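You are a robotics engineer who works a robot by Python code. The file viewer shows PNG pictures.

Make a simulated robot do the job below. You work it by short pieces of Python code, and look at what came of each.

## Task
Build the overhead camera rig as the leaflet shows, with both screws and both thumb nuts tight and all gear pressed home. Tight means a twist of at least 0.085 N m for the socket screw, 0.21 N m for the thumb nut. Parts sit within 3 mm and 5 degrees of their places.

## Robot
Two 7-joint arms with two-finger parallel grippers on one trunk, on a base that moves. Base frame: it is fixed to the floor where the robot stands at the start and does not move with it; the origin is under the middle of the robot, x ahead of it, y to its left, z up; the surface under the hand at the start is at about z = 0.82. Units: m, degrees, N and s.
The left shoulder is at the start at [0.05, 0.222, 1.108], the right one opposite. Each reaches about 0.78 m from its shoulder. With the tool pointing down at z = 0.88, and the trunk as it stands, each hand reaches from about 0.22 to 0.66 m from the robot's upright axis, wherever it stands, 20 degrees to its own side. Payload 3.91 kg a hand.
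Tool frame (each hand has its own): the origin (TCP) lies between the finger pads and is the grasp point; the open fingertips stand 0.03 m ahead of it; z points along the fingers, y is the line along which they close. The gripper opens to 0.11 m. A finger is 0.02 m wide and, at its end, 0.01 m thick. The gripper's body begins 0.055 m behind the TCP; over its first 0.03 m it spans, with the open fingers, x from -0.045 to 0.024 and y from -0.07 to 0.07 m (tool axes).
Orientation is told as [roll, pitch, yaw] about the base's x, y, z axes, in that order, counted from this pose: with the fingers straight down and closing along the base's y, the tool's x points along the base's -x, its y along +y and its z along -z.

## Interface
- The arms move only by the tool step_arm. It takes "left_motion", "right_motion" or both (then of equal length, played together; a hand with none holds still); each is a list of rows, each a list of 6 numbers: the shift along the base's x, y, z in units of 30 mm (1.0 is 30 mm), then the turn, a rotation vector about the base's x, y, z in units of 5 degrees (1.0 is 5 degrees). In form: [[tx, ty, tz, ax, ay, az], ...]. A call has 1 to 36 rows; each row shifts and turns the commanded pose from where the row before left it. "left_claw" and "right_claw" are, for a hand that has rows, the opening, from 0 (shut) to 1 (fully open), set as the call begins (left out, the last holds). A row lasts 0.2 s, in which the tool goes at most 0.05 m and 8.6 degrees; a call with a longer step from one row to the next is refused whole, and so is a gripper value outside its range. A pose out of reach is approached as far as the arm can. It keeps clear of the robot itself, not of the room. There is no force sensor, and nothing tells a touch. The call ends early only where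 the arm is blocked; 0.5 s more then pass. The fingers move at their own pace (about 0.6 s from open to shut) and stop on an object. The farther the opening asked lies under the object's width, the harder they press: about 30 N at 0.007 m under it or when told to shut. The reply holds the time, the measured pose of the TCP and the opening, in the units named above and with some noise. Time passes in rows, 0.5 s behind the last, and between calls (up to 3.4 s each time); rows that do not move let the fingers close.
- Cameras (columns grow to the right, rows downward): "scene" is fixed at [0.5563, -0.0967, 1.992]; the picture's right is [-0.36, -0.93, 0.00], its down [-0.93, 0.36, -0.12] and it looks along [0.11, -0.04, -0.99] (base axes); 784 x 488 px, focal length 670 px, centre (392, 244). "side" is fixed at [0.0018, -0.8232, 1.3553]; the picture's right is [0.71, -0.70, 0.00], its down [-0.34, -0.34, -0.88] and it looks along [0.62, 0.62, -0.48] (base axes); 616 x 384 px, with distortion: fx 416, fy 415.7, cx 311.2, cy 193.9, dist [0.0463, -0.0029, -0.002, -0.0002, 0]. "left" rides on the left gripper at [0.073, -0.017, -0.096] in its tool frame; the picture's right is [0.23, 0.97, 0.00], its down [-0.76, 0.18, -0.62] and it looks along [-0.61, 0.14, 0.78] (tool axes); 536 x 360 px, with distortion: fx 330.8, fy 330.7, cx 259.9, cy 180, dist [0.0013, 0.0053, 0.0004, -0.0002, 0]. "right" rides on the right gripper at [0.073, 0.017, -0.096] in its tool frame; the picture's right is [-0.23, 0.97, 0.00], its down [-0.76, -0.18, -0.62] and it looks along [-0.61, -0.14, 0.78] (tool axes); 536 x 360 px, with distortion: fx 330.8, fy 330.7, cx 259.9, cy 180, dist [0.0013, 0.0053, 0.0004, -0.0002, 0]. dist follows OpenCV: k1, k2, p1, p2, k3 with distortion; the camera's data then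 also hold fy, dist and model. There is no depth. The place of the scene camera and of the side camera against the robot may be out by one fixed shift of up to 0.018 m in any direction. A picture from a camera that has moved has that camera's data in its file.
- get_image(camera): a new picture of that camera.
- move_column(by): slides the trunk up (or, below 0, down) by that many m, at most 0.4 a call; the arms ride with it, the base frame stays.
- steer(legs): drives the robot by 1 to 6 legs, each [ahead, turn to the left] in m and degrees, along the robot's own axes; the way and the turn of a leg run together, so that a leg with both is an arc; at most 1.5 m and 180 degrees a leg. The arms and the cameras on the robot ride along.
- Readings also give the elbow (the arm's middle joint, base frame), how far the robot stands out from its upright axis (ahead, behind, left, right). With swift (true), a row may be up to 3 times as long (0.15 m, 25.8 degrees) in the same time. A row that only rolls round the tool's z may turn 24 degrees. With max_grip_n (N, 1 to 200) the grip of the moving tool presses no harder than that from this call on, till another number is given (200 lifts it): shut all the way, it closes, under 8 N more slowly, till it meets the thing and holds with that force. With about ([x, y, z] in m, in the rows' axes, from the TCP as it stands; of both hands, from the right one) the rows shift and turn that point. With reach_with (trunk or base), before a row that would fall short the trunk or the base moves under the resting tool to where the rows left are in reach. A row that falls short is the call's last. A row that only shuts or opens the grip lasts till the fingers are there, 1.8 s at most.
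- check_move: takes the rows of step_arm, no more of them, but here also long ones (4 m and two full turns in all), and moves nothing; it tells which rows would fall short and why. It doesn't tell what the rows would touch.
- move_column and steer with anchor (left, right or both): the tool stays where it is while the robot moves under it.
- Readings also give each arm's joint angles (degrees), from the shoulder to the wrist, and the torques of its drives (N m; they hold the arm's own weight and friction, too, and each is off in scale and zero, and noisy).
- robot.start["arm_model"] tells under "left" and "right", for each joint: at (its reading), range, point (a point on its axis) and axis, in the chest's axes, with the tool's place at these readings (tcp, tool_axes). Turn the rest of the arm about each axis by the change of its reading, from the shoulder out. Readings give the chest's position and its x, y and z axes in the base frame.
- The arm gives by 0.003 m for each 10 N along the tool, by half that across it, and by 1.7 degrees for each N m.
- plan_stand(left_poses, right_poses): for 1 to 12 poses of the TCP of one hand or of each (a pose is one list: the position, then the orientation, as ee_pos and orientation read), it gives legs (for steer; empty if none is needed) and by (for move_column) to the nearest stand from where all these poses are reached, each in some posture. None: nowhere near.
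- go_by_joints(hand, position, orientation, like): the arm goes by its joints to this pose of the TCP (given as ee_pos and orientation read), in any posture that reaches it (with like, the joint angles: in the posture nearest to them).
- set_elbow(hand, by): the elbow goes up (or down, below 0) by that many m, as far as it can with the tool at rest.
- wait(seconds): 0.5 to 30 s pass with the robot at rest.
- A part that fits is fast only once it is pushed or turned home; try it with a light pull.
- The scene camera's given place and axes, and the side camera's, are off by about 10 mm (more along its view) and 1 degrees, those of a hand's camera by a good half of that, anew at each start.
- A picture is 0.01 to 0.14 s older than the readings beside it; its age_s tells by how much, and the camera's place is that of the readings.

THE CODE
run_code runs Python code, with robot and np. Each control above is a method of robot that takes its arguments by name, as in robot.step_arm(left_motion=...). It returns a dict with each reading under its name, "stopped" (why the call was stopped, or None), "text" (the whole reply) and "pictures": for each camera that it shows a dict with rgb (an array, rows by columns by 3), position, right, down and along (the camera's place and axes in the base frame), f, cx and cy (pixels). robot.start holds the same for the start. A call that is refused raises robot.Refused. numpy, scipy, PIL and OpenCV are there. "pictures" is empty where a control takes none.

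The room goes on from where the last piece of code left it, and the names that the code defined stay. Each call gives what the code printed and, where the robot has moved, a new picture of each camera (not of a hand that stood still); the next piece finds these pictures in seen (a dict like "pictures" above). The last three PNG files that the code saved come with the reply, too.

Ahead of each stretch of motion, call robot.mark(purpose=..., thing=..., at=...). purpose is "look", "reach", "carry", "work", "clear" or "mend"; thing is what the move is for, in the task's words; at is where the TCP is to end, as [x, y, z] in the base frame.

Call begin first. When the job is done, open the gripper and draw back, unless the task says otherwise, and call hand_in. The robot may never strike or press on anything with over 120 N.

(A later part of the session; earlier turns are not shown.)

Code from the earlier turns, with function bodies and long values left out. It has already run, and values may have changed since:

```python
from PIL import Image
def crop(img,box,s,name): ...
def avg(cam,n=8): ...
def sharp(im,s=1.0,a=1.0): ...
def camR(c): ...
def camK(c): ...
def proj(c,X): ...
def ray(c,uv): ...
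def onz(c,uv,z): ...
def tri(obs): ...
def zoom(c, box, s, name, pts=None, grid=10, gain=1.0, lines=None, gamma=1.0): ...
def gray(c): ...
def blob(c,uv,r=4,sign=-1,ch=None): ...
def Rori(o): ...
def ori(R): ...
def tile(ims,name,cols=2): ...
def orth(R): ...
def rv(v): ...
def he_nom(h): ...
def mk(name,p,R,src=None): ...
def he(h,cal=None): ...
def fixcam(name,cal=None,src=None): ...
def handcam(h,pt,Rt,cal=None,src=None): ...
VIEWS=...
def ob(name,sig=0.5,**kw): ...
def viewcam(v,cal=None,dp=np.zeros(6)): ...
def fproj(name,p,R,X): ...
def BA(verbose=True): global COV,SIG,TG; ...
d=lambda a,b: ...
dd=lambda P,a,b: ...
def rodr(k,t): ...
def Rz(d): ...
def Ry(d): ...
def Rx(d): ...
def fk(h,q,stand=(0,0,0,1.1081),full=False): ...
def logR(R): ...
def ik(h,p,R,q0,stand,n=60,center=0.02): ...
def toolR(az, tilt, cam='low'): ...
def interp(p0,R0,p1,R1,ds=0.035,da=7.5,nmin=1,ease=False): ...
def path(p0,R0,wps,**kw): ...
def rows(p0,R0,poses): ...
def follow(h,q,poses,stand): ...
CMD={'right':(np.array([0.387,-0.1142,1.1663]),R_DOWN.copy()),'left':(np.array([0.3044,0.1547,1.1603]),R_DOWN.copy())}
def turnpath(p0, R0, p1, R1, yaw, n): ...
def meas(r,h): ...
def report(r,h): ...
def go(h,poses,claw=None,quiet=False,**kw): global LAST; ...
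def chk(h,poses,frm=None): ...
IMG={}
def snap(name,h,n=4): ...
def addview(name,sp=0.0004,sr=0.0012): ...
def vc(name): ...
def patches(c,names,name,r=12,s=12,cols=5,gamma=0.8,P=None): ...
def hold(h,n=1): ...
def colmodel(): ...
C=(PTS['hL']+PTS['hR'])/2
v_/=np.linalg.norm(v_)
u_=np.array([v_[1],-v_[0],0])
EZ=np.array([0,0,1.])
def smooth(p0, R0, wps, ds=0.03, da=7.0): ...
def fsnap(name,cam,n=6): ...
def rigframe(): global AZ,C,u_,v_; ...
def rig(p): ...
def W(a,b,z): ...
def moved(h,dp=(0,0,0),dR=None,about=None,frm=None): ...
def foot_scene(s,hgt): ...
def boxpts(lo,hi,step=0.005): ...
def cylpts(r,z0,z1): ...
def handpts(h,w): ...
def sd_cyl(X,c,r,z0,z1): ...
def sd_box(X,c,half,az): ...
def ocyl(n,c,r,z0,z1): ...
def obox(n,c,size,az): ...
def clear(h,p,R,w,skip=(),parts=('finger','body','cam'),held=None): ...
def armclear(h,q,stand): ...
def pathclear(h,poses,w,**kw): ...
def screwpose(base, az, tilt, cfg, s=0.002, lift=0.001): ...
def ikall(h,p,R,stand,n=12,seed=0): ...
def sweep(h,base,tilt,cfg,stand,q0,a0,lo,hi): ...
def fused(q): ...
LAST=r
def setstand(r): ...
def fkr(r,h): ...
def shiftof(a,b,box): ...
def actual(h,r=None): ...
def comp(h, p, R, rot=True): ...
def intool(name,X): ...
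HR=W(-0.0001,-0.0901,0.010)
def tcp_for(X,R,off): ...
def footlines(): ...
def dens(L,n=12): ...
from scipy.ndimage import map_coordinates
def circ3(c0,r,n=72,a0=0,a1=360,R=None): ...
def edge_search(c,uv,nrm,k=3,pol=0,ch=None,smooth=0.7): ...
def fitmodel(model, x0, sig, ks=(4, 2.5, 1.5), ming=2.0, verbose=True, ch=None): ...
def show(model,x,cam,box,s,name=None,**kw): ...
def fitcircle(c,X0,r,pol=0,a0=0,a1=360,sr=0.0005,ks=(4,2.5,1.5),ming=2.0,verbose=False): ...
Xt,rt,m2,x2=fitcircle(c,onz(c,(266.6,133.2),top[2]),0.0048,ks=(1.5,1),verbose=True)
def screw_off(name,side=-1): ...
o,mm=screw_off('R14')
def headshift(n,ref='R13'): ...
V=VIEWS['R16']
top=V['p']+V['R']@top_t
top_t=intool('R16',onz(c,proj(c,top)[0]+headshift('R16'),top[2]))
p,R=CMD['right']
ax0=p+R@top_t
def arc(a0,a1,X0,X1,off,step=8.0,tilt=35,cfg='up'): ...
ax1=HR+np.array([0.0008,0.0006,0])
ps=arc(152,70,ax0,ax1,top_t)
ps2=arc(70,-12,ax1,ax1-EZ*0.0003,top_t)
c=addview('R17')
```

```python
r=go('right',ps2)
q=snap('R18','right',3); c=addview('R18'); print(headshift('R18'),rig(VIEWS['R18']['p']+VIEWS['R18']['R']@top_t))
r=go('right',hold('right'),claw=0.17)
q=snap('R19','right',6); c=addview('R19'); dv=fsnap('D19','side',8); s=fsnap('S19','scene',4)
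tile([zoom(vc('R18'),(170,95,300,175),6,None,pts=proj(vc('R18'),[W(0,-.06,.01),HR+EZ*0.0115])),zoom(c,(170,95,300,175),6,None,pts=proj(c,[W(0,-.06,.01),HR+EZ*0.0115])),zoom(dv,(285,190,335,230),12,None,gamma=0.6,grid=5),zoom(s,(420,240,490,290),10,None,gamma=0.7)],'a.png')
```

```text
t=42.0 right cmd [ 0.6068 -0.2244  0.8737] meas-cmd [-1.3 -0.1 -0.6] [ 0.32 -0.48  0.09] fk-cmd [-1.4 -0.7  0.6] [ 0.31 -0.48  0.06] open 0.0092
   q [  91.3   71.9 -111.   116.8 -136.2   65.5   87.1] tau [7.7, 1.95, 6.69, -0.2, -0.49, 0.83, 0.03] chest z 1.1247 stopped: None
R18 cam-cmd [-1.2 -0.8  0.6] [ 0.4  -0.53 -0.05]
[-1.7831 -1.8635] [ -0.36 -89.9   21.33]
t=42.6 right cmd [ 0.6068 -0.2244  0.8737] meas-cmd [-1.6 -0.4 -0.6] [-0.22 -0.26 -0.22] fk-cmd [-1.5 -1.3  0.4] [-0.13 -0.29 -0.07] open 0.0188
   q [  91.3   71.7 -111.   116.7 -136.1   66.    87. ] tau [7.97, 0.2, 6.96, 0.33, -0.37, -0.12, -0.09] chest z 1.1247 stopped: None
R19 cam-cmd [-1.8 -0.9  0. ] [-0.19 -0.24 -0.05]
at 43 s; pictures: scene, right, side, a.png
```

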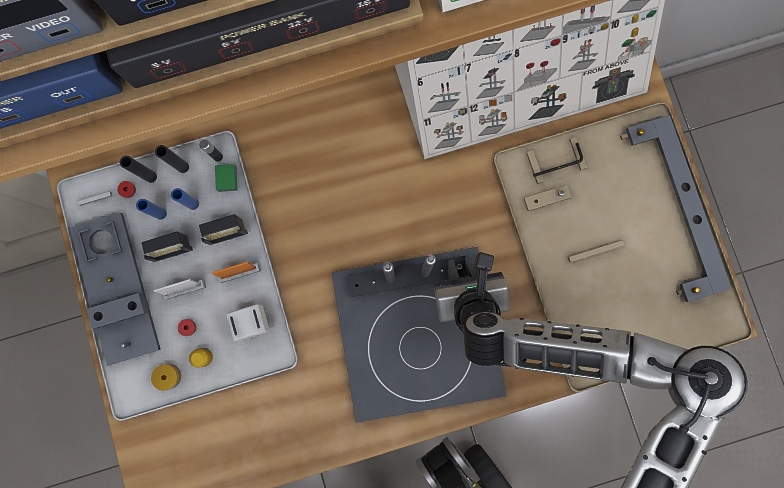

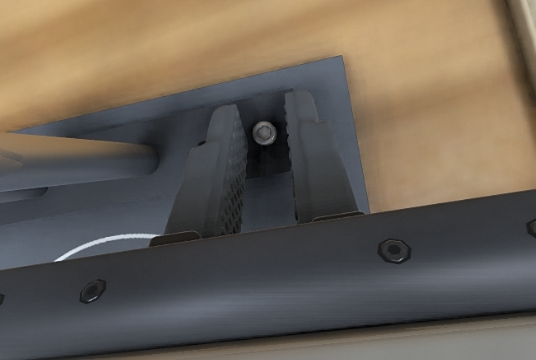

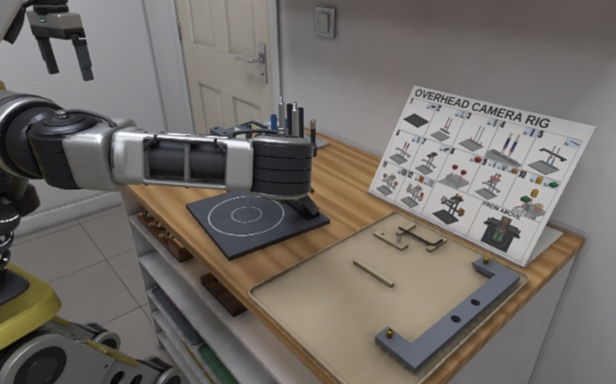

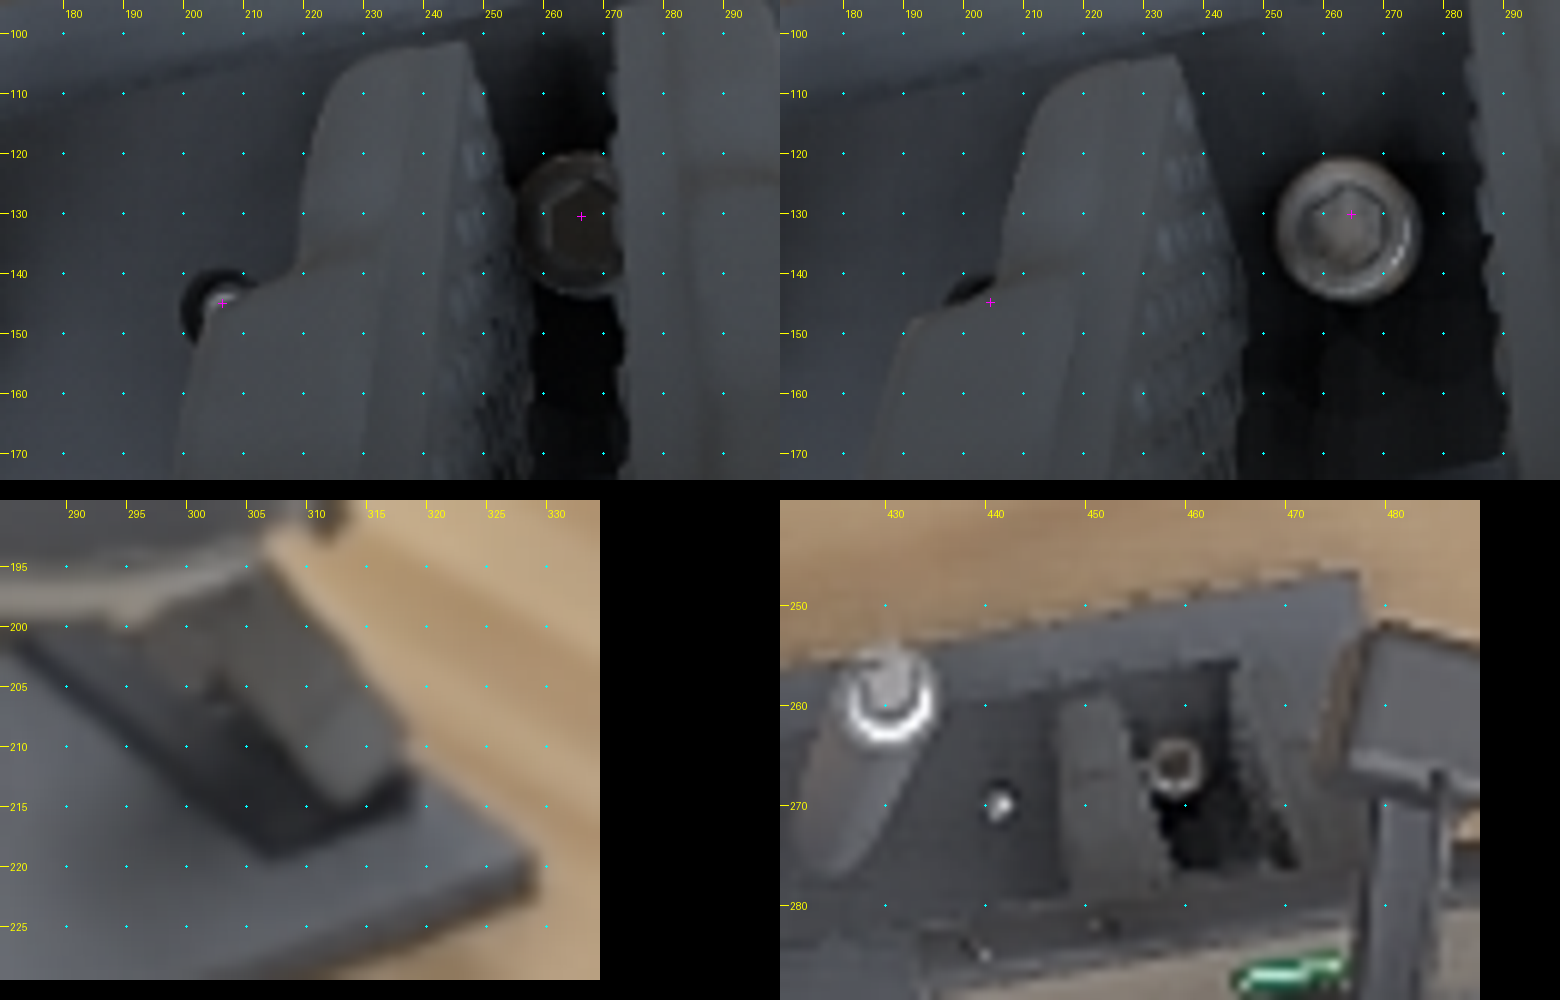

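```python
def headfit(name,guess,r=0.005,verbose=False):
    c=vc(name); X,rr_,m,x=fitcircle(c,guess,r,ks=(4,2.5,1.5),sr=0.0002,verbose=verbose,ming=1.5)
    dist=c['position'][2]-guess[2]; return X,rr_,(m,x,c)
X,rr_,mm=headfit('R19',onz(vc('R19'),(264.3,132.8),C[2]+0.0215),verbose=True); print(rig(X),rr_)
c10=vc('R10'); X10,r10,mm10=headfit('R10',onz(c10,(267,133.3),0.846),verbose=True); print(r10)
SCOMP=np.array([0.0015,0.0009,0])
def spose(base,az,lift=0.0015,s=0.0015,tilt=35): return screwpose(base,az,tilt,'up',s=s,lift=lift)
def sweepposes(base,a0,a1,lift0,lift1=None,bump=0,step=8.5,s=0.0015,base1=None,tilt=35):
    n=int(np.ceil(abs(a1-a0)/step)); lift1=lift0 if lift1 is None else lift1; base1=base if base1 is None else base1
    return [spose(base+(base1-base)*t,a0+(a1-a0)*t,lift0+(lift1-lift0)*t+bump*np.sin(np.pi*t),s,tilt) for t in np.arange(1,n+1)/n]
ps=sweepposes(HR+SCOMP,-12,165,0.0025,0.0018,bump=0.002)
print(pathclear('right',ps,0.019,skip=('foot','plate')),chk('right',ps))
r=go('right',ps)
q=snap('R20','right',6); c=addview('R20'); dv=fsnap('D20','side',8)
X,rr_,mm2=headfit('R20',HR+EZ*0.0115,verbose=True); print(rig(X),rr_, 'axis in tool',intool('R20',[X[0],X[1],HR[2]]),'wanted',(HR-spose(HR,165,0.0018)[0])@spose(HR,165)[1])
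tile([show(*mm,(245,113,285,153),16),show(*mm2,(245,113,285,153),16),zoom(dv,(285,190,335,230),13,None,gamma=0.6,grid=5,pts=proj(dv,[HR,HR+EZ*0.0115]))],'a.png')
```

```text
fit n 60 / 60 inl 54 med 0.09 sd [0.05 0.05 0.03]
[ -1.06 -89.5   21.5 ] 0.004826120549955453
fit n 60 / 60 inl 58 med 0.21 sd [0.05 0.05 0.04]
0.004987305008920853
((0.0097, 'cam', 'rodR'), 20) True
t=47.3 right cmd [ 0.629  -0.2291  0.8734] meas-cmd [-0.8 -1.9 -0.2] [-0.1  -0.08  0.26] fk-cmd [-1.  -2.4 -0.3] [-0.13  0.    0.23] open 0.0188
   q [  83.1   35.6 -104.4   30.2  -63.   108.2 -156.1] tau [13.77, 1.67, 3.39, -1.13, 0.3, 0.61, -0.02] chest z 1.1297 stopped: None
R20 cam-cmd [-1.1 -2.1 -2. ] [-0.02  0.08  0.37]
fit n 58 / 60 inl 53 med 0.14 sd [0.06 0.04 0.04]
[ -0.43 -89.43  21.5 ] 0.0045240420999144125 axis in tool [-0.0084  0.0016  0.0325] wanted [-0.0098 -0.      0.0323]
at 47 s; pictures: scene, right, side, a.png
```

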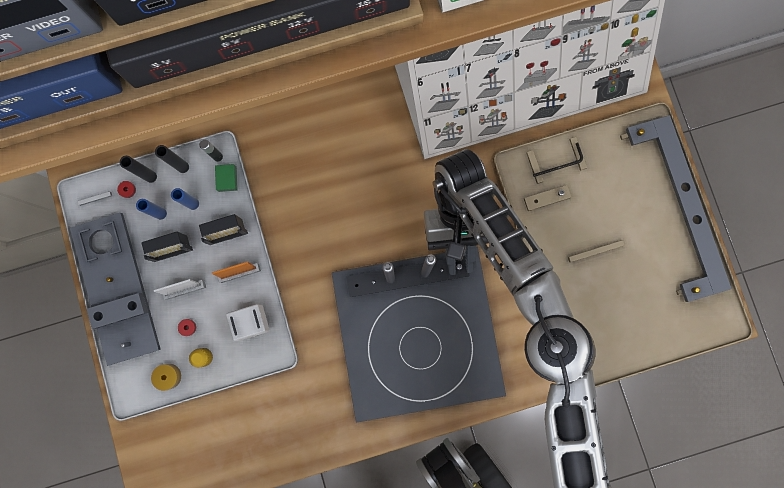

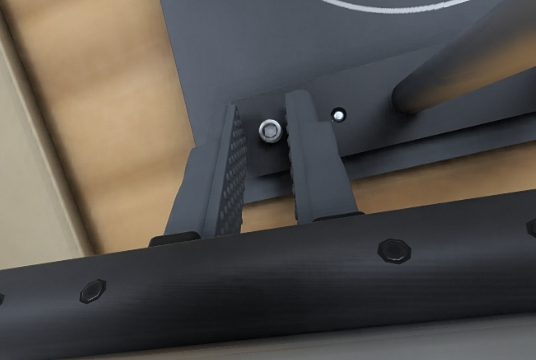

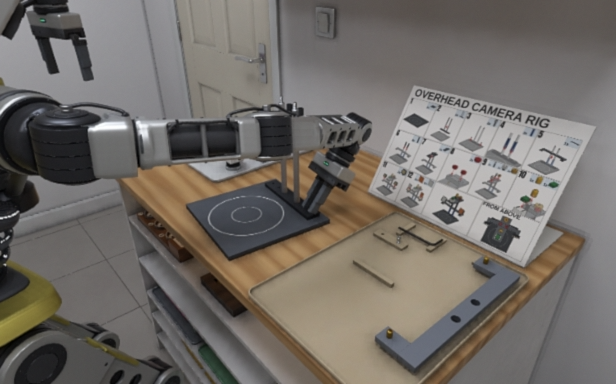

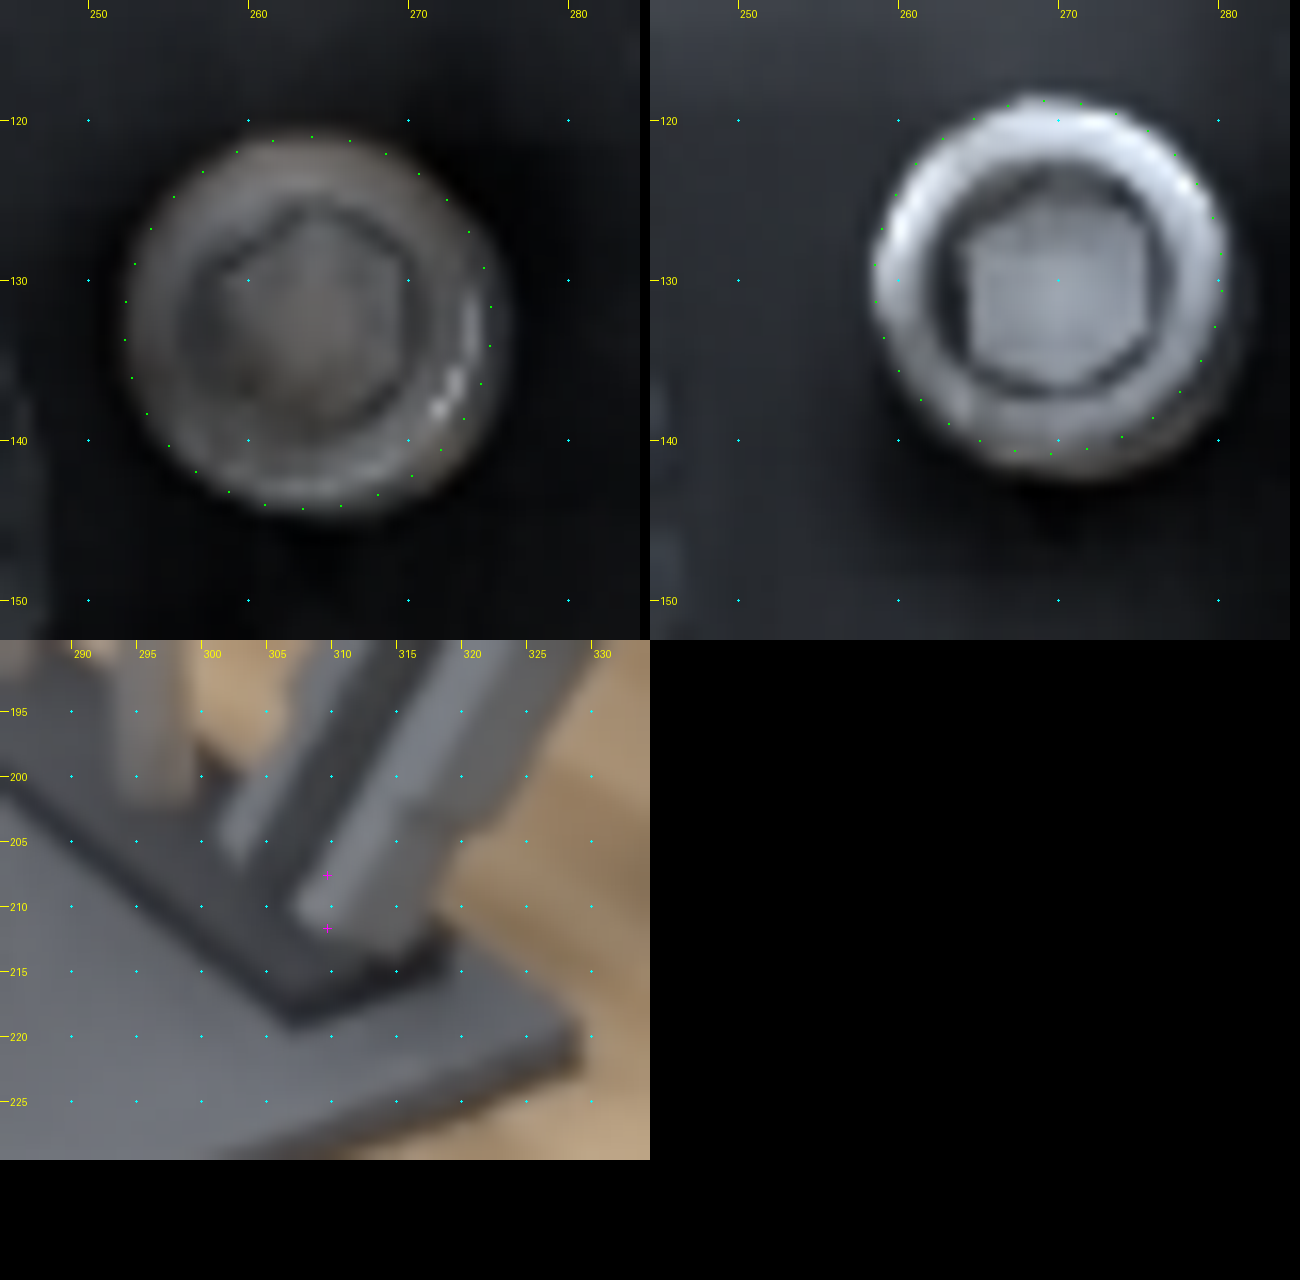

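```python
def rect(c,X,half=0.008,n=161,az=0):
    t=np.linspace(-half,half,n); G=np.array(np.meshgrid(t,t,indexing='xy')).reshape(2,-1).T
    P=np.array(X)+np.c_[-G[:,1],-G[:,0],0*G[:,0]]@Rz(az).T   # picture up = +x, left = +y
    uv=proj(c,P); return np.stack([map_coordinates(c['fl'][:,:,i],[uv[:,1],uv[:,0]],order=3,mode='nearest') for i in range(3)],-1).reshape(n,n,3)
def hexang(c,X):
    t=np.linspace(0,2*np.pi,180,endpoint=False); tot=0
    for r_ in(0.0024,0.0026,0.0028):
        uv=proj(c,np.array(X)+np.c_[np.cos(t),np.sin(t),0*t]*r_); g=map_coordinates(gray(c),[uv[:,1],uv[:,0]],order=3); tot=tot+(g*np.exp(6j*t)).mean()
    return np.round(np.degrees(np.angle(tot))/6%60,1),np.round(abs(tot)/3,1)
SL=[]
def screwstate(name,base,zh,side=-1):
    c=vc(name); X,rr_,mm=headfit(name,base+EZ*zh,r=0.0046)
    Xd,rd,m,x=fitcircle(c,W(0,.06*side,.01)+(X-base)*[1,1,0],0.0034,ks=(1.5,1.5,1),sr=0.00005)
    # height from parallax: where the ray to the head crosses 30 mm from the dowel hole
    d_=X-c['position']; a=Xd+v_*0.03*side; 
    hx=hexang(c,X); print(name,'head-dowel',np.round(rig(X)-rig(Xd),2),'r %.3f'%(rr_*1000),'rd %.2f'%(rd*1000),'hex',hx,'ray slope',np.round(np.array([d_@u_,d_@v_])/d_[2],3))
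    SL.append(Image.fromarray(np.clip(255*(np.clip(rect(c,X),0,255)/255)**0.7,0,255).astype(np.uint8)).resize((322,322))); return X
NS=[20]
def stroke(h,base,a0,a1,X,name,grip=12,lift=0.0015,comp_=SCOMP,back=True,side=-1,zh=0.0115):
    # X: measured head centre in view `name`
    V=VIEWS[name]; pw,Rw=spose(np.array([X[0],X[1],base[2]]),a0,lift); e=pw-V['p']; e[2]=0
    pc,Rc=CMD[h]; b0=base+(pc+e-spose(base,a0,lift)[0])*[1,1,0]
    go(h,[spose(b0,a0,lift)],quiet=True) if np.linalg.norm(e)>0.0009 else None
    if np.linalg.norm(e)<=0.0009: b0=base+(pc-spose(base,a0,lift)[0])*[1,1,0]
    go(h,hold(h),claw=0,max_grip_n=grip,quiet=True); w0=LAST[h+'_opening']; t0=LAST[h+'_joint torques'][6]
    am_=(a0+a1)/2
    ps=sweepposes(b0,a0,am_,lift,base1=base+comp_)+sweepposes(base+comp_,am_,a1,lift)
    go(h,ps,quiet=True); pa,Ra=actual(h)
    print('stroke: corr',np.round(e*1000,1),'grip',w0,LAST[h+'_opening'],'tau7',t0,LAST[h+'_joint torques'][4:],'rot err',np.round(np.degrees(logR(Ra@CMD[h][1].T)),2))
    go(h,hold(h),claw=0.17,quiet=True); print('   open tau',LAST[h+'_joint torques'][4:],'rot err',np.round(np.degrees(logR(actual(h)[1]@CMD[h][1].T)),2))
    if back:
        go(h,sweepposes(base+comp_,a1,a0,lift+0.0005,lift,bump=0.002,base1=b0),quiet=True)
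    NS[0]+=1; name=h[0].upper()+str(NS[0]); snap(name,h,4); addview(name)
    return screwstate(name,base,zh,side),name
X=screwstate('R20',HR,0.0115); nm='R20'
for i in range(2): X,nm=stroke('right',HR,165,-5,X,nm)
tile(SL,'a.png',4)
```

```text
R20 head-dowel [  0.29 -29.58  11.5 ] r 4.524 rd 3.36 hex (np.float64(40.8), np.float64(2.9)) ray slope [0.1   0.094]
stroke: corr [-0.8  1.7  0. ] grip 0.009 0.0087 tau7 -0.08 [-1.08, -0.07, 0.0] rot err [ 0.14 -0.27  0.01]
   open tau [-0.37, -0.26, -0.06] rot err [ 0.14 -0.44 -0.12]
R21 cam-cmd [-2.3 -0.4 -0.7] [ 0.26  0.01 -0.04]
R21 head-dowel [  0.31 -29.51  11.5 ] r 4.521 rd 3.38 hex (np.float64(57.0), np.float64(1.6)) ray slope [0.089 0.108]
stroke: corr [ 0.5 -1.1  0. ] grip 0.0088 0.0088 tau7 0.0 [-1.13, -0.26, 0.0] rot err [-0.05  0.02 -0.16]
   open tau [-0.34, -0.22, -0.07] rot err [ 0.03 -0.07 -0.14]
R22 cam-cmd [-2.3 -0.9  0.2] [ 0.24  0.19 -0.16]
R22 head-dowel [  0.35 -29.46  11.5 ] r 4.519 rd 3.42 hex (np.float64(5.6), np.float64(3.9)) ray slope [0.097 0.099]
at 69 s; pictures: scene, side, a.png
```

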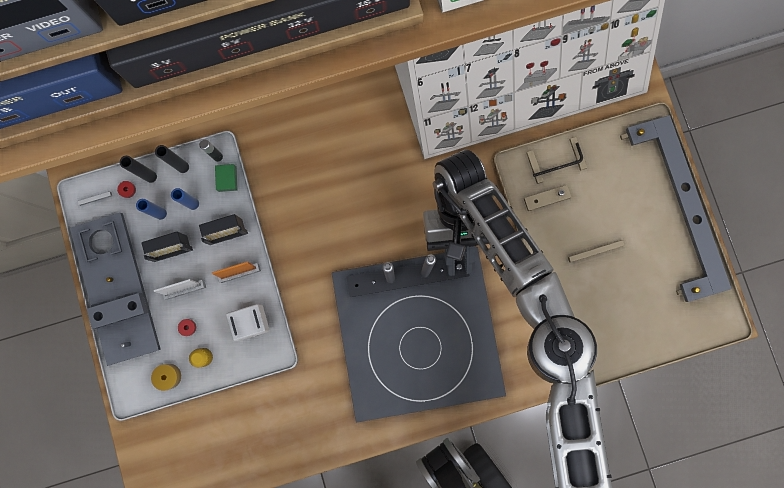

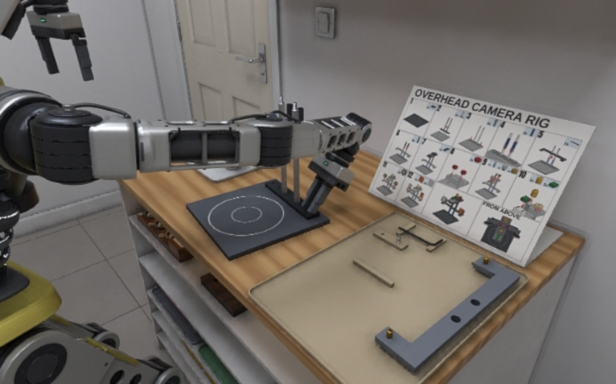

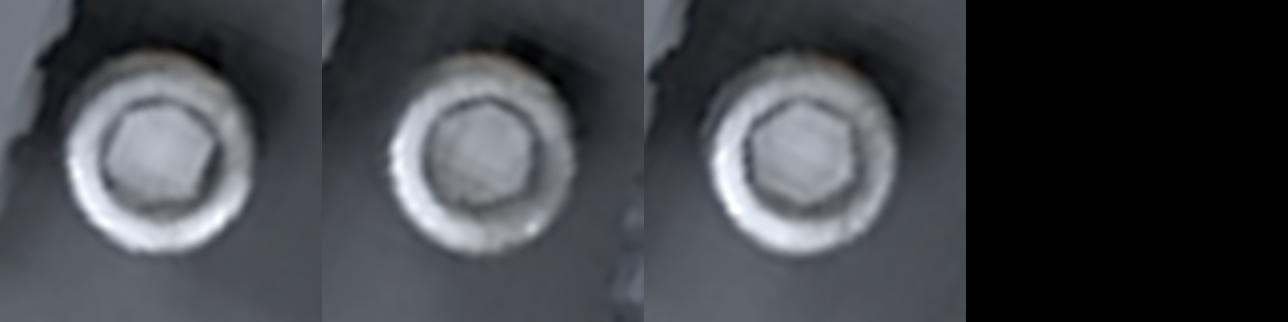

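```python
for i in range(4): X,nm=stroke('right',HR,165,-5,X,nm)
tile(SL,'a.png',4)
s=fsnap('Sx','scene',3); print('left foot hole',rig(onz(s,blob(s,(356,285),3),C[2]+.01)))
```

```text
stroke: corr [-0.2  0.3  0. ] grip 0.0094 0.0094 tau7 0.03 [-1.22, -0.44, 0.0] rot err [ 0.07 -0.08 -0.06]
   open tau [-0.35, -0.17, -0.12] rot err [ 0.01 -0.2  -0.17]
R23 cam-cmd [-0.8 -1.7 -0.2] [0.22 0.06 0.  ]
R23 head-dowel [  0.4  -29.53  11.5 ] r 4.508 rd 3.40 hex (np.float64(8.3), np.float64(3.4)) ray slope [0.094 0.1  ]
stroke: corr [0.1 0.2 0. ] grip 0.0091 0.009 tau7 -0.02 [-0.84, -0.05, -0.03] rot err [ 0.23 -0.31  0.19]
   open tau [-0.32, -0.35, -0.05] rot err [ 0.17 -0.33  0.06]
R24 cam-cmd [-2.6 -0.6  0.2] [0.08 0.32 0.15]
R24 head-dowel [  0.49 -29.5   11.5 ] r 4.528 rd 3.41 hex (np.float64(19.3), np.float64(2.0)) ray slope [0.097 0.101]
stroke: corr [0.1 0.4 0. ] grip 0.0093 0.0087 tau7 0.01 [-1.12, 0.41, 0.01] rot err [ 0.11 -0.01  0.04]
   open tau [-0.27, -0.32, -0.06] rot err [ 0.04 -0.01 -0.05]
R25 cam-cmd [-2.  -2.5  0.1] [ 0.22  0.18 -0.02]
R25 head-dowel [  0.53 -29.46  11.5 ] r 4.515 rd 3.42 hex (np.float64(44.1), np.float64(2.4)) ray slope [0.093 0.097]
stroke: corr [0.3 0.5 0. ] grip 0.0089 0.0088 tau7 0.05 [-0.78, -0.22, -0.02] rot err [ 0.21 -0.04 -0.  ]
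   open tau [-0.38, -0.3, -0.04] rot err [ 0.14 -0.12 -0.16]
R26 cam-cmd [-2.  -0.5  0.5] [-0.18  0.28  0.03]
R26 head-dowel [  0.57 -29.43  11.5 ] r 4.511 rd 3.40 hex (np.float64(55.9), np.float64(2.6)) ray slope [0.093 0.101]
left foot hole [-0.95 89.8  10.  ]
at 111 s; pictures: scene, side, a.png
```

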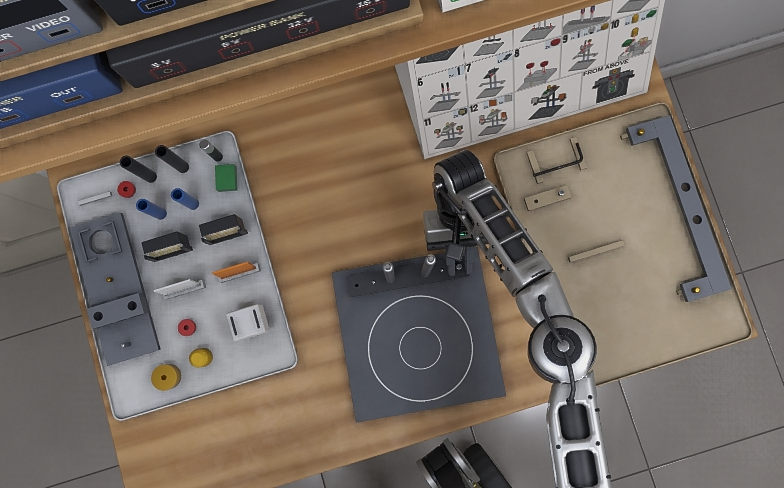

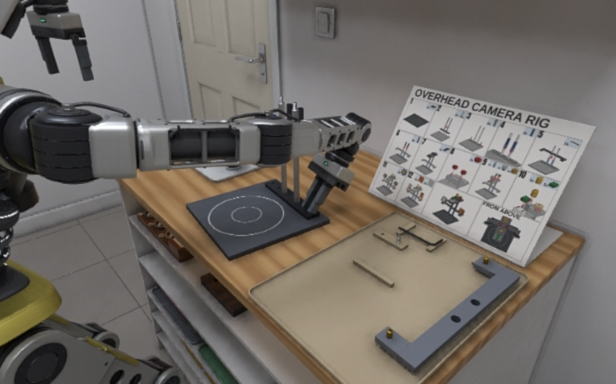

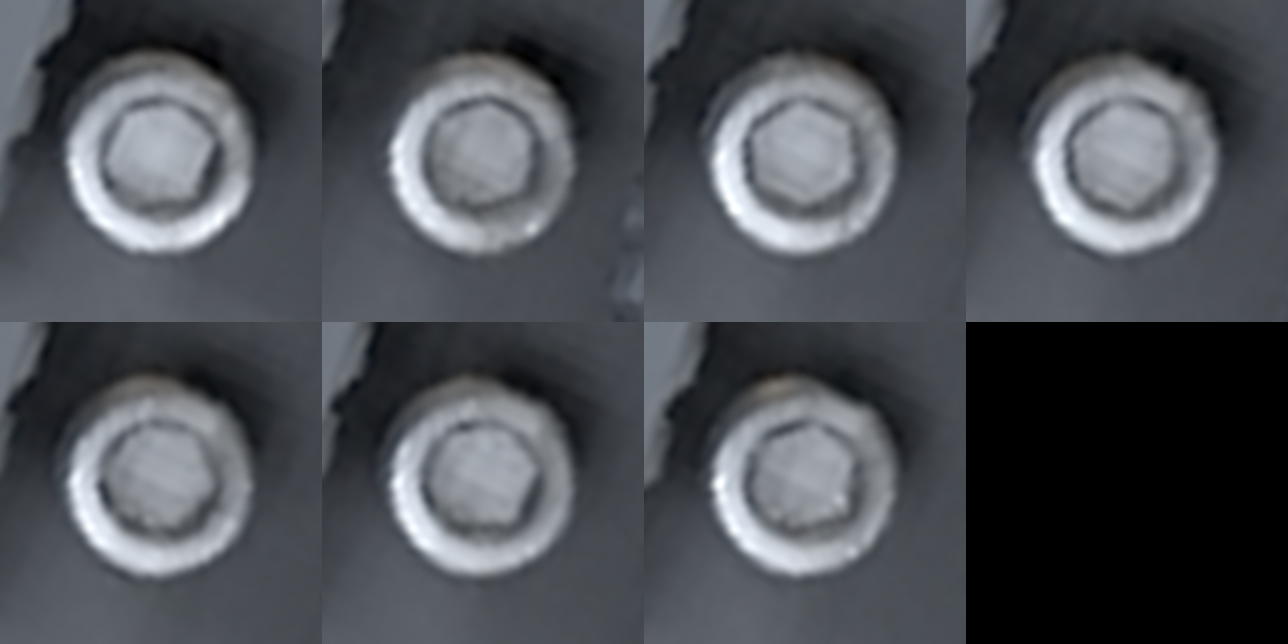

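```python
for i in range(4): X,nm=stroke('right',HR,165,-5,X,nm,lift=0.0012)
tile(SL[-8:],'a.png',4)
```

```text
stroke: corr [0.4 0.7 0. ] grip 0.0088 0.0089 tau7 -0.04 [-0.69, 0.03, -0.04] rot err [ 0.2   0.   -0.06]
   open tau [-0.38, -0.19, -0.06] rot err [ 0.18  0.02 -0.06]
R27 cam-cmd [-1.6 -1.2  1.4] [ 0.04 -0.14  0.07]
R27 head-dowel [  0.58 -29.54  11.5 ] r 4.509 rd 3.38 hex (np.float64(7.3), np.float64(3.2)) ray slope [0.083 0.099]
stroke: corr [0.9 0.2 0. ] grip 0.0094 0.0088 tau7 -0.01 [-0.76, -0.17, -0.09] rot err [ 0.2   0.02 -0.17]
   open tau [-0.38, -0.24, -0.08] rot err [ 0.26 -0.1  -0.25]
R28 cam-cmd [-1.4 -0.1  1.4] [0.07 0.26 0.32]
R28 head-dowel [  0.69 -29.41  11.5 ] r 4.437 rd 3.41 hex (np.float64(9.0), np.float64(2.8)) ray slope [0.101 0.106]
stroke: corr [-1.1 -0.1  0. ] grip 0.0093 0.0093 tau7 0.01 [-1.2, 0.32, -0.03] rot err [ 0.1  -0.23  0.03]
   open tau [-0.35, -0.29, -0.07] rot err [ 0.12 -0.23 -0.18]
R29 cam-cmd [-2.3 -1.7  1. ] [0.01 0.23 0.29]
R29 head-dowel [  0.06 -30.11  11.5 ] r 4.456 rd 2.79 hex (np.float64(16.5), np.float64(1.7)) ray slope [0.089 0.098]
stroke: corr [0.7 0.5 0. ] grip 0.0092 0.009 tau7 -0.02 [-0.9, -0.3, 0.04] rot err [ 0.06 -0.21 -0.23]
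   open tau [-0.36, -0.28, -0.13] rot err [ 0.15 -0.31  0.21]
R30 cam-cmd [-2.  -1.1 -1.1] [0.1  0.16 0.18]
R30 head-dowel [  0.07 -30.21  11.5 ] r 4.419 rd 3.03 hex (np.float64(5.8), np.float64(2.6)) ray slope [0.089 0.098]
at 154 s; pictures: scene, side, a.png
```

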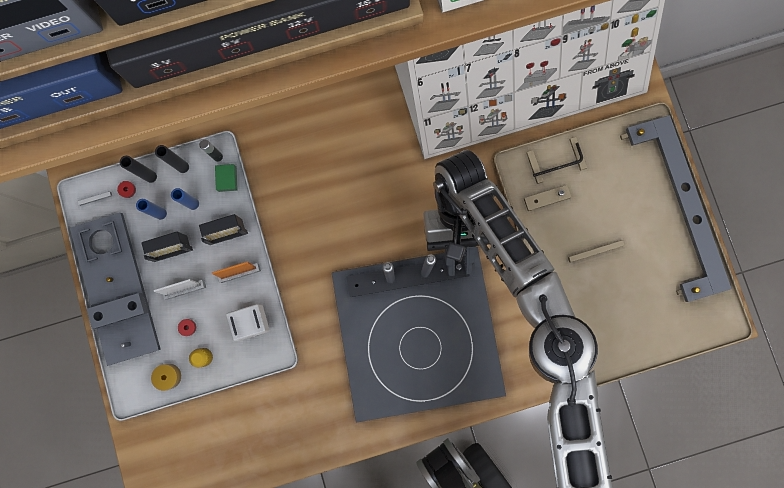

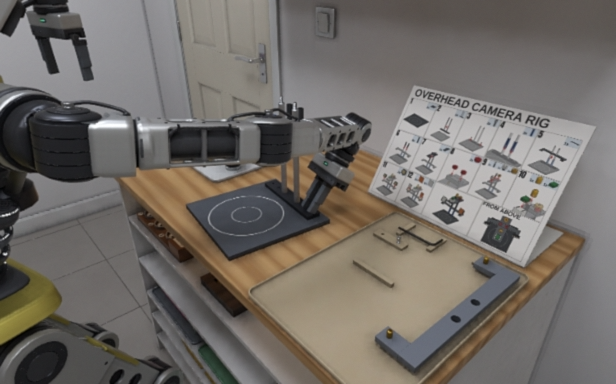

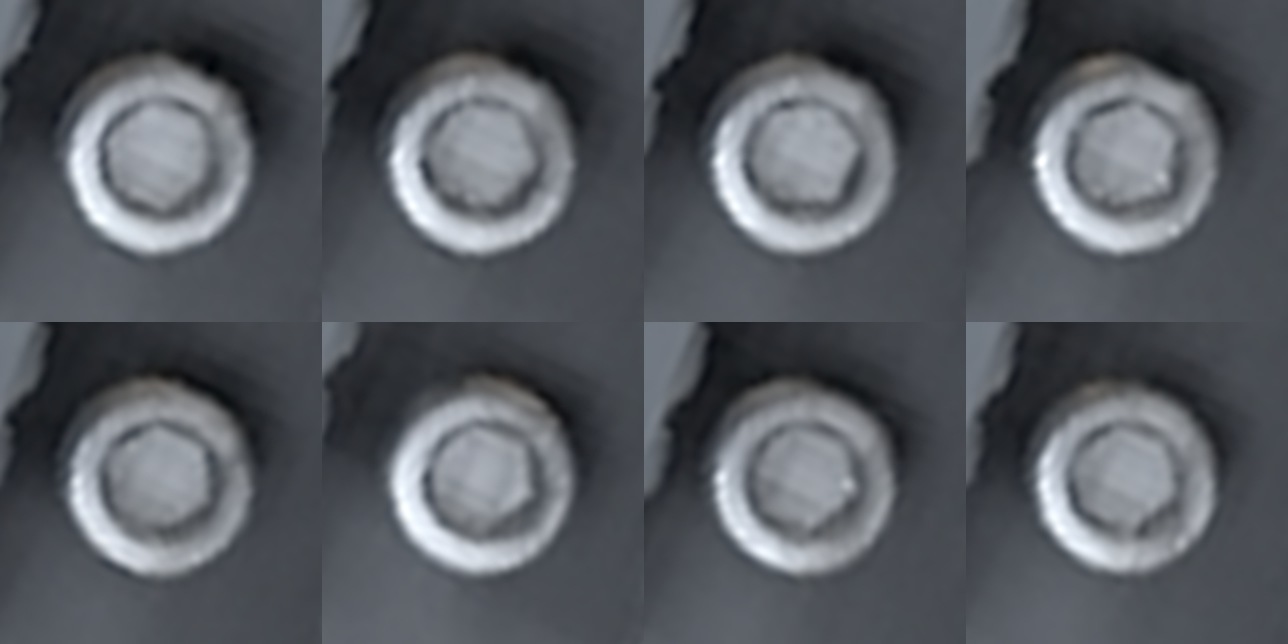

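```python
def dowel(name,side,guess):
    c=vc(name); ch=lambda cam:np.minimum(gray(cam),np.median(gray(cam)[max(0,int(uv[1])-14):int(uv[1])+14,int(uv[0])-14:int(uv[0])+14])*1.15)
    uv=proj(c,guess)[0]; m=lambda x:[(c,circ3([x[0],x[1],guess[2]],0.0034,60),pol)]
    # radial polarity: dark inside, brighter outside
    uvc=proj(c,circ3(guess,0.0034,60)); t=np.gradient(uvc,axis=0); nr=np.c_[t[:,1],-t[:,0]]; pol=1 if ((uvc-uv)*nr).sum()>0 else -1
    x=fitmodel(m,guess[:2],[.003,.003],ks=(2.5,2,1.5,1),verbose=False,ch=ch); return np.array([x[0],x[1],guess[2]])
ims=[]
for k in range(20,31):
    n=f'R{k}'; c=vc(n); X,rr_,mm=headfit(n,HR+EZ*0.0115,r=0.0046); Xd=dowel(n,-1,W(0,-.06,.01)+(X-HR)*[1,1,0]-u_*0.0004-v_*0.0005)
    print(n,np.round(rig(X)-rig(Xd),2),round(rr_*1000,3),rig(Xd))
    a=rect(c,X,0.0045,121).mean(2); a=(a-np.percentile(a,20))/(np.percentile(a,85)-np.percentile(a,20)); ims.append(Image.fromarray(np.clip(a*255,0,255).astype(np.uint8)).resize((380,380),Image.BICUBIC).convert('RGB'))
tile(ims,'a.png',4)
```

```text
R20 [  0.28 -29.57  11.5 ] 4.524 [ -0.71 -59.86  10.  ]
R21 [  0.31 -29.49  11.5 ] 4.521 [ -0.77 -60.09  10.  ]
R22 [  0.35 -29.47  11.5 ] 4.519 [ -1.36 -60.33  10.  ]
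R23 [  0.4  -29.52  11.5 ] 4.508 [ -0.31 -60.1   10.  ]
R24 [  0.49 -29.51  11.5 ] 4.528 [ -1.28 -59.69  10.  ]
R25 [  0.53 -29.47  11.5 ] 4.515 [ -0.86 -60.44  10.  ]
R26 [  0.57 -29.44  11.5 ] 4.511 [ -1.12 -59.8   10.  ]
R27 [  0.57 -29.49  11.5 ] 4.509 [ -0.98 -60.06  10.  ]
R28 [  0.7  -29.41  11.5 ] 4.437 [ -0.94 -59.48  10.  ]
R29 [  0.7  -29.37  11.5 ] 4.456 [ -0.77 -60.23  10.  ]
R30 [  0.7  -29.14  11.5 ] 4.419 [ -1.1  -60.26  10.  ]
at 154 s; pictures: a.png
```

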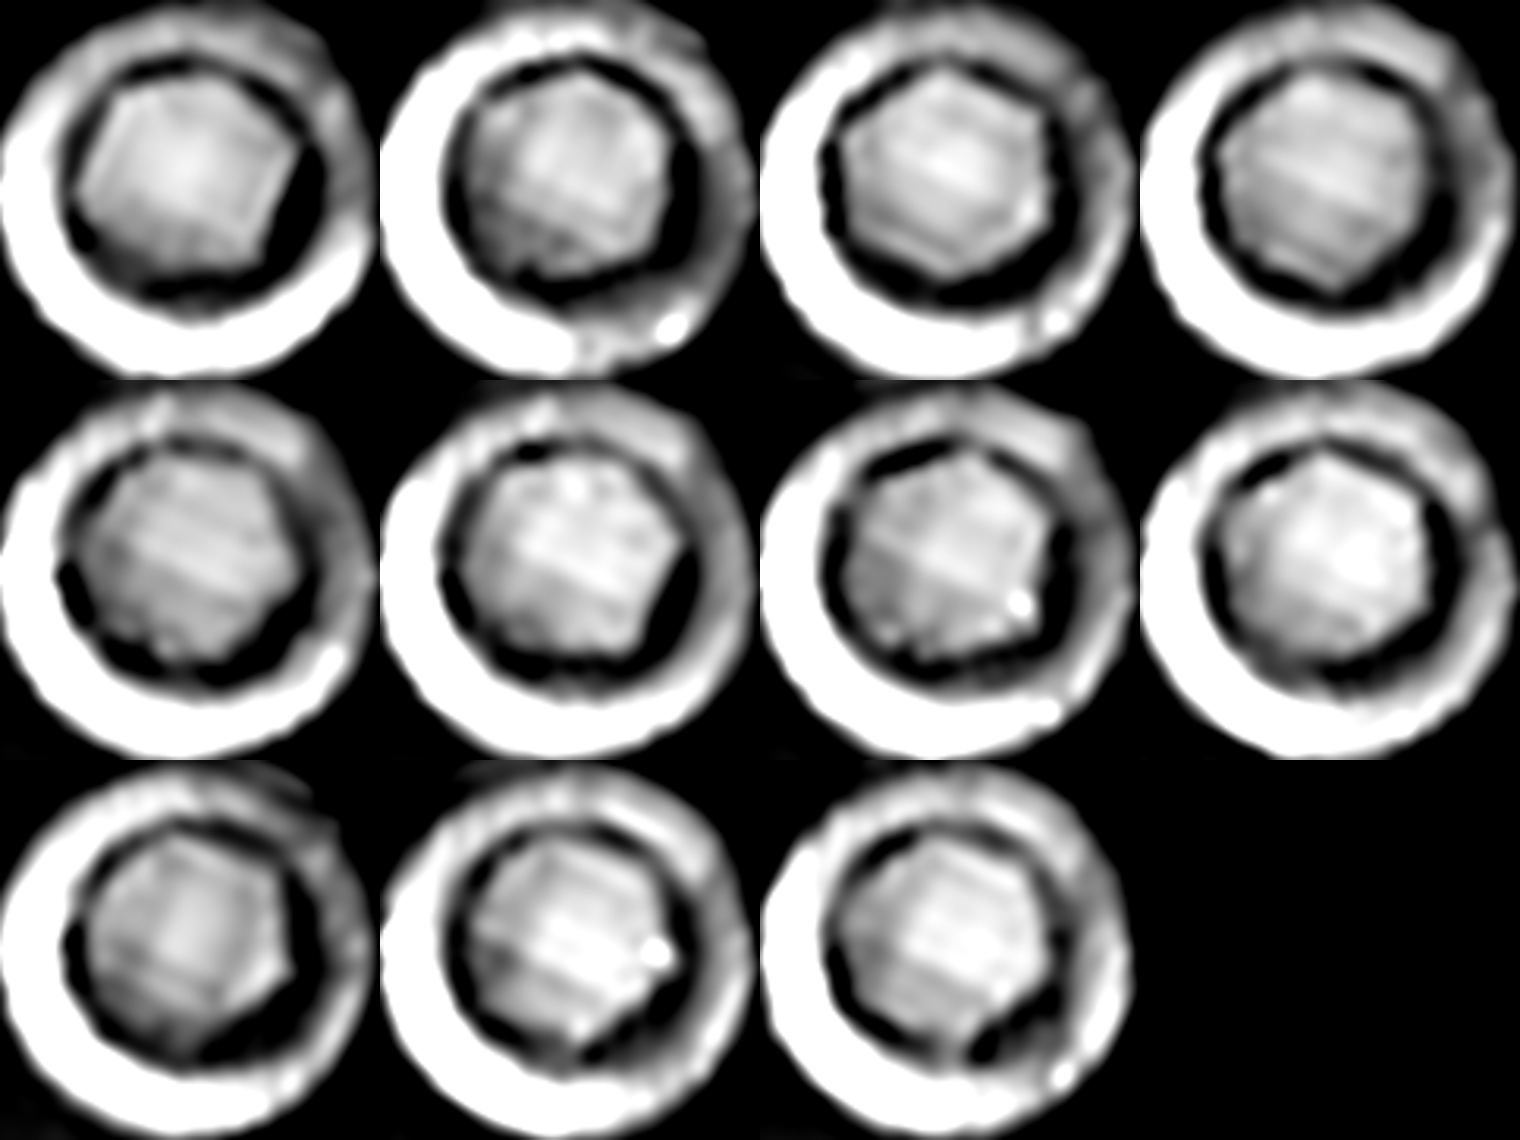

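```python
def tighten(h,base,angs,X,name,grip=200,lift=0.0012,comp_=SCOMP,zh=0.006):
    V=VIEWS[name]; a0=angs[0]; pw,Rw=spose(np.array([X[0],X[1],base[2]]),a0,lift); e=pw-V['p']; e[2]=0; print('corr',np.round(e*1000,1))
    pc,Rc=CMD[h]
    if np.linalg.norm(e)>0.0009: go(h,[(pc+e,Rc)],quiet=True)
    b0=base+(CMD[h][0]-spose(base,a0,lift)[0])*[1,1,0]; ims=[]
    def look(tag):
        NS[0]+=1; nm=h[0].upper()+str(NS[0]); snap(nm,h,3); c=addview(nm); print(tag,'open',LAST[h+'_opening'],'tau',LAST[h+'_joint torques'],'rot',np.round(np.degrees(logR(actual(h)[1]@CMD[h][1].T)),2))
        uv=proj(c,base+EZ*zh)[0]; g=c['fl'][int(uv[1])-10:int(uv[1])+10,int(uv[0])-8:int(uv[0])+6].mean()
        ims.append(zoom(c,(uv[0]-17,uv[1]-17,uv[0]+17,uv[1]+17),11,None,grid=0,gain=110/g))
    go(h,hold(h),claw=0,max_grip_n=grip,quiet=True); look('closed')
    bb=lambda a:b0+(base+comp_-b0)*min(1,abs(a-a0)/85)
    for a,b in zip(angs[:-1],angs[1:]):
        go(h,sweepposes(bb(a),a,b,lift,base1=bb(b),step=6),quiet=True); look(f'az {b}')
    tile(ims,'a.png',4); return bb
bb=tighten('right',HR,[165,135,105],X,nm)
```

```text
corr [0.7 0.5 0. ]
R31 cam-cmd [-1.9 -0.8 -1.1] [0.13 0.15 0.28]
closed open 0.0088 tau [14.52, 1.98, 3.7, -0.08, 0.22, 0.49, 0.01] rot [0.17 0.08 0.38]
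R32 cam-cmd [-1.9 -2.5  0.4] [-0.07 -0.17  0.08]
az 135 open 0.0083 tau [11.47, 2.8, 4.8, 0.43, 0.49, 0.6, 0.02] rot [-0.07 -0.01  0.04]
R33 cam-cmd [-1.2 -3.4  1.6] [-0.12 -0.15 -0.05]
az 105 open 0.0079 tau [9.07, 2.94, 6.15, 1.34, 1.18, 0.41, 0.04] rot [-0.22 -0.28 -0.03]
at 157 s; pictures: scene, right, side, a.png
```

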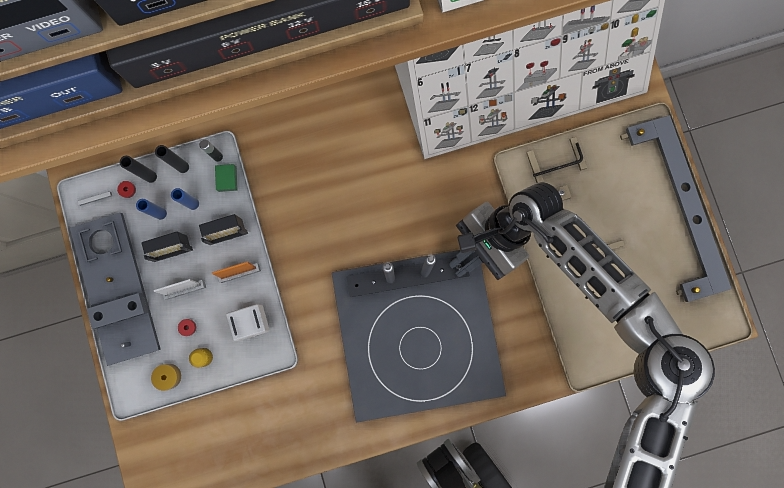

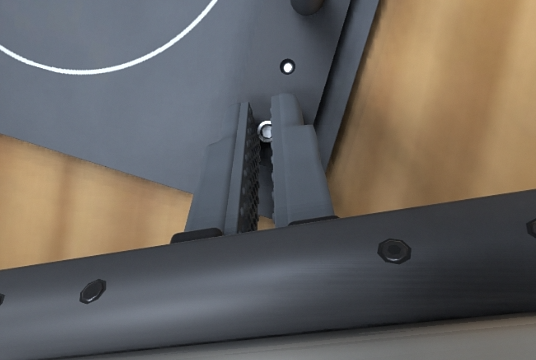

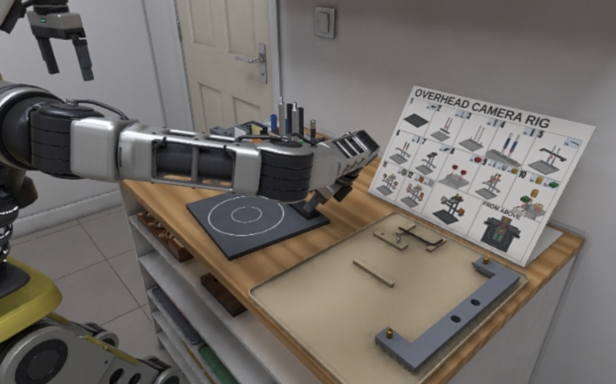

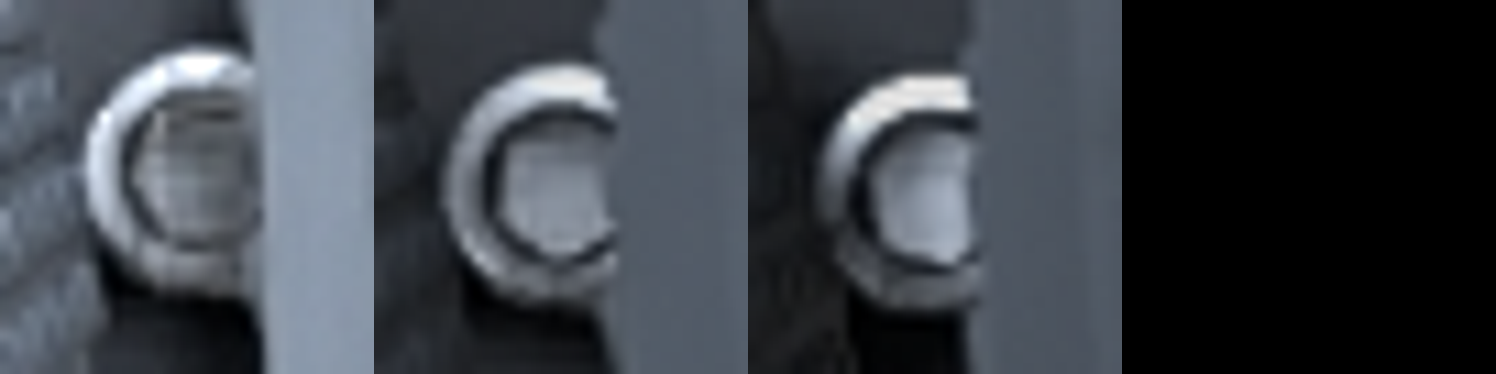

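```python
TL=[]
def look(h,tag,base,zh=0.006):
    NS[0]+=1; nm=h[0].upper()+str(NS[0]); snap(nm,h,4); c=addview(nm); print(tag,'open',LAST[h+'_opening'],'tau',LAST[h+'_joint torques'],'rot',np.round(np.degrees(logR(actual(h)[1]@CMD[h][1].T)),2))
    X=onz(c,(266,131),base[2]+zh); a=rect(c,X,0.0075,121).mean(2); g=np.percentile(a[45:75,45:75],70)
    TL.append(Image.fromarray(np.clip(a/g*170,0,255).astype(np.uint8)).resize((380,380),Image.BICUBIC).convert('RGB')); return nm
for n in('R31','R32','R33'):
    c=vc(n); X=onz(c,(266,131),HR[2]+0.006); a=rect(c,X,0.0075,121).mean(2); g=np.percentile(a[45:75,45:75],70)
    TL.append(Image.fromarray(np.clip(a/g*170,0,255).astype(np.uint8)).resize((380,380),Image.BICUBIC).convert('RGB'))
b1=HR+np.array([0.0012,0.0004,0])
go('right',sweepposes(bb(105),105,80,0.0012,base1=b1,step=6),quiet=True); look('right','az80',HR)
go('right',sweepposes(b1,80,55,0.0012,step=6),quiet=True); n1=look('right','az55',HR)
tile(TL,'a.png',4)
```

```text
R34 cam-cmd [-1.5 -2.   1.1] [0.07 0.2  0.34]
az80 open 0.0077 tau [8.46, 4.47, 7.21, -0.51, 0.6, -0.58, 0.22] rot [0.1  0.2  0.34]
R35 cam-cmd [-3.  -1.9 -0.6] [ 0.34 -0.16  0.04]
az55 open 0.0086 tau [7.79, 4.98, 6.78, -0.3, -0.1, -0.9, -0.02] rot [ 0.3  -0.15  0.04]
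at 160 s; pictures: scene, right, side, a.png
```

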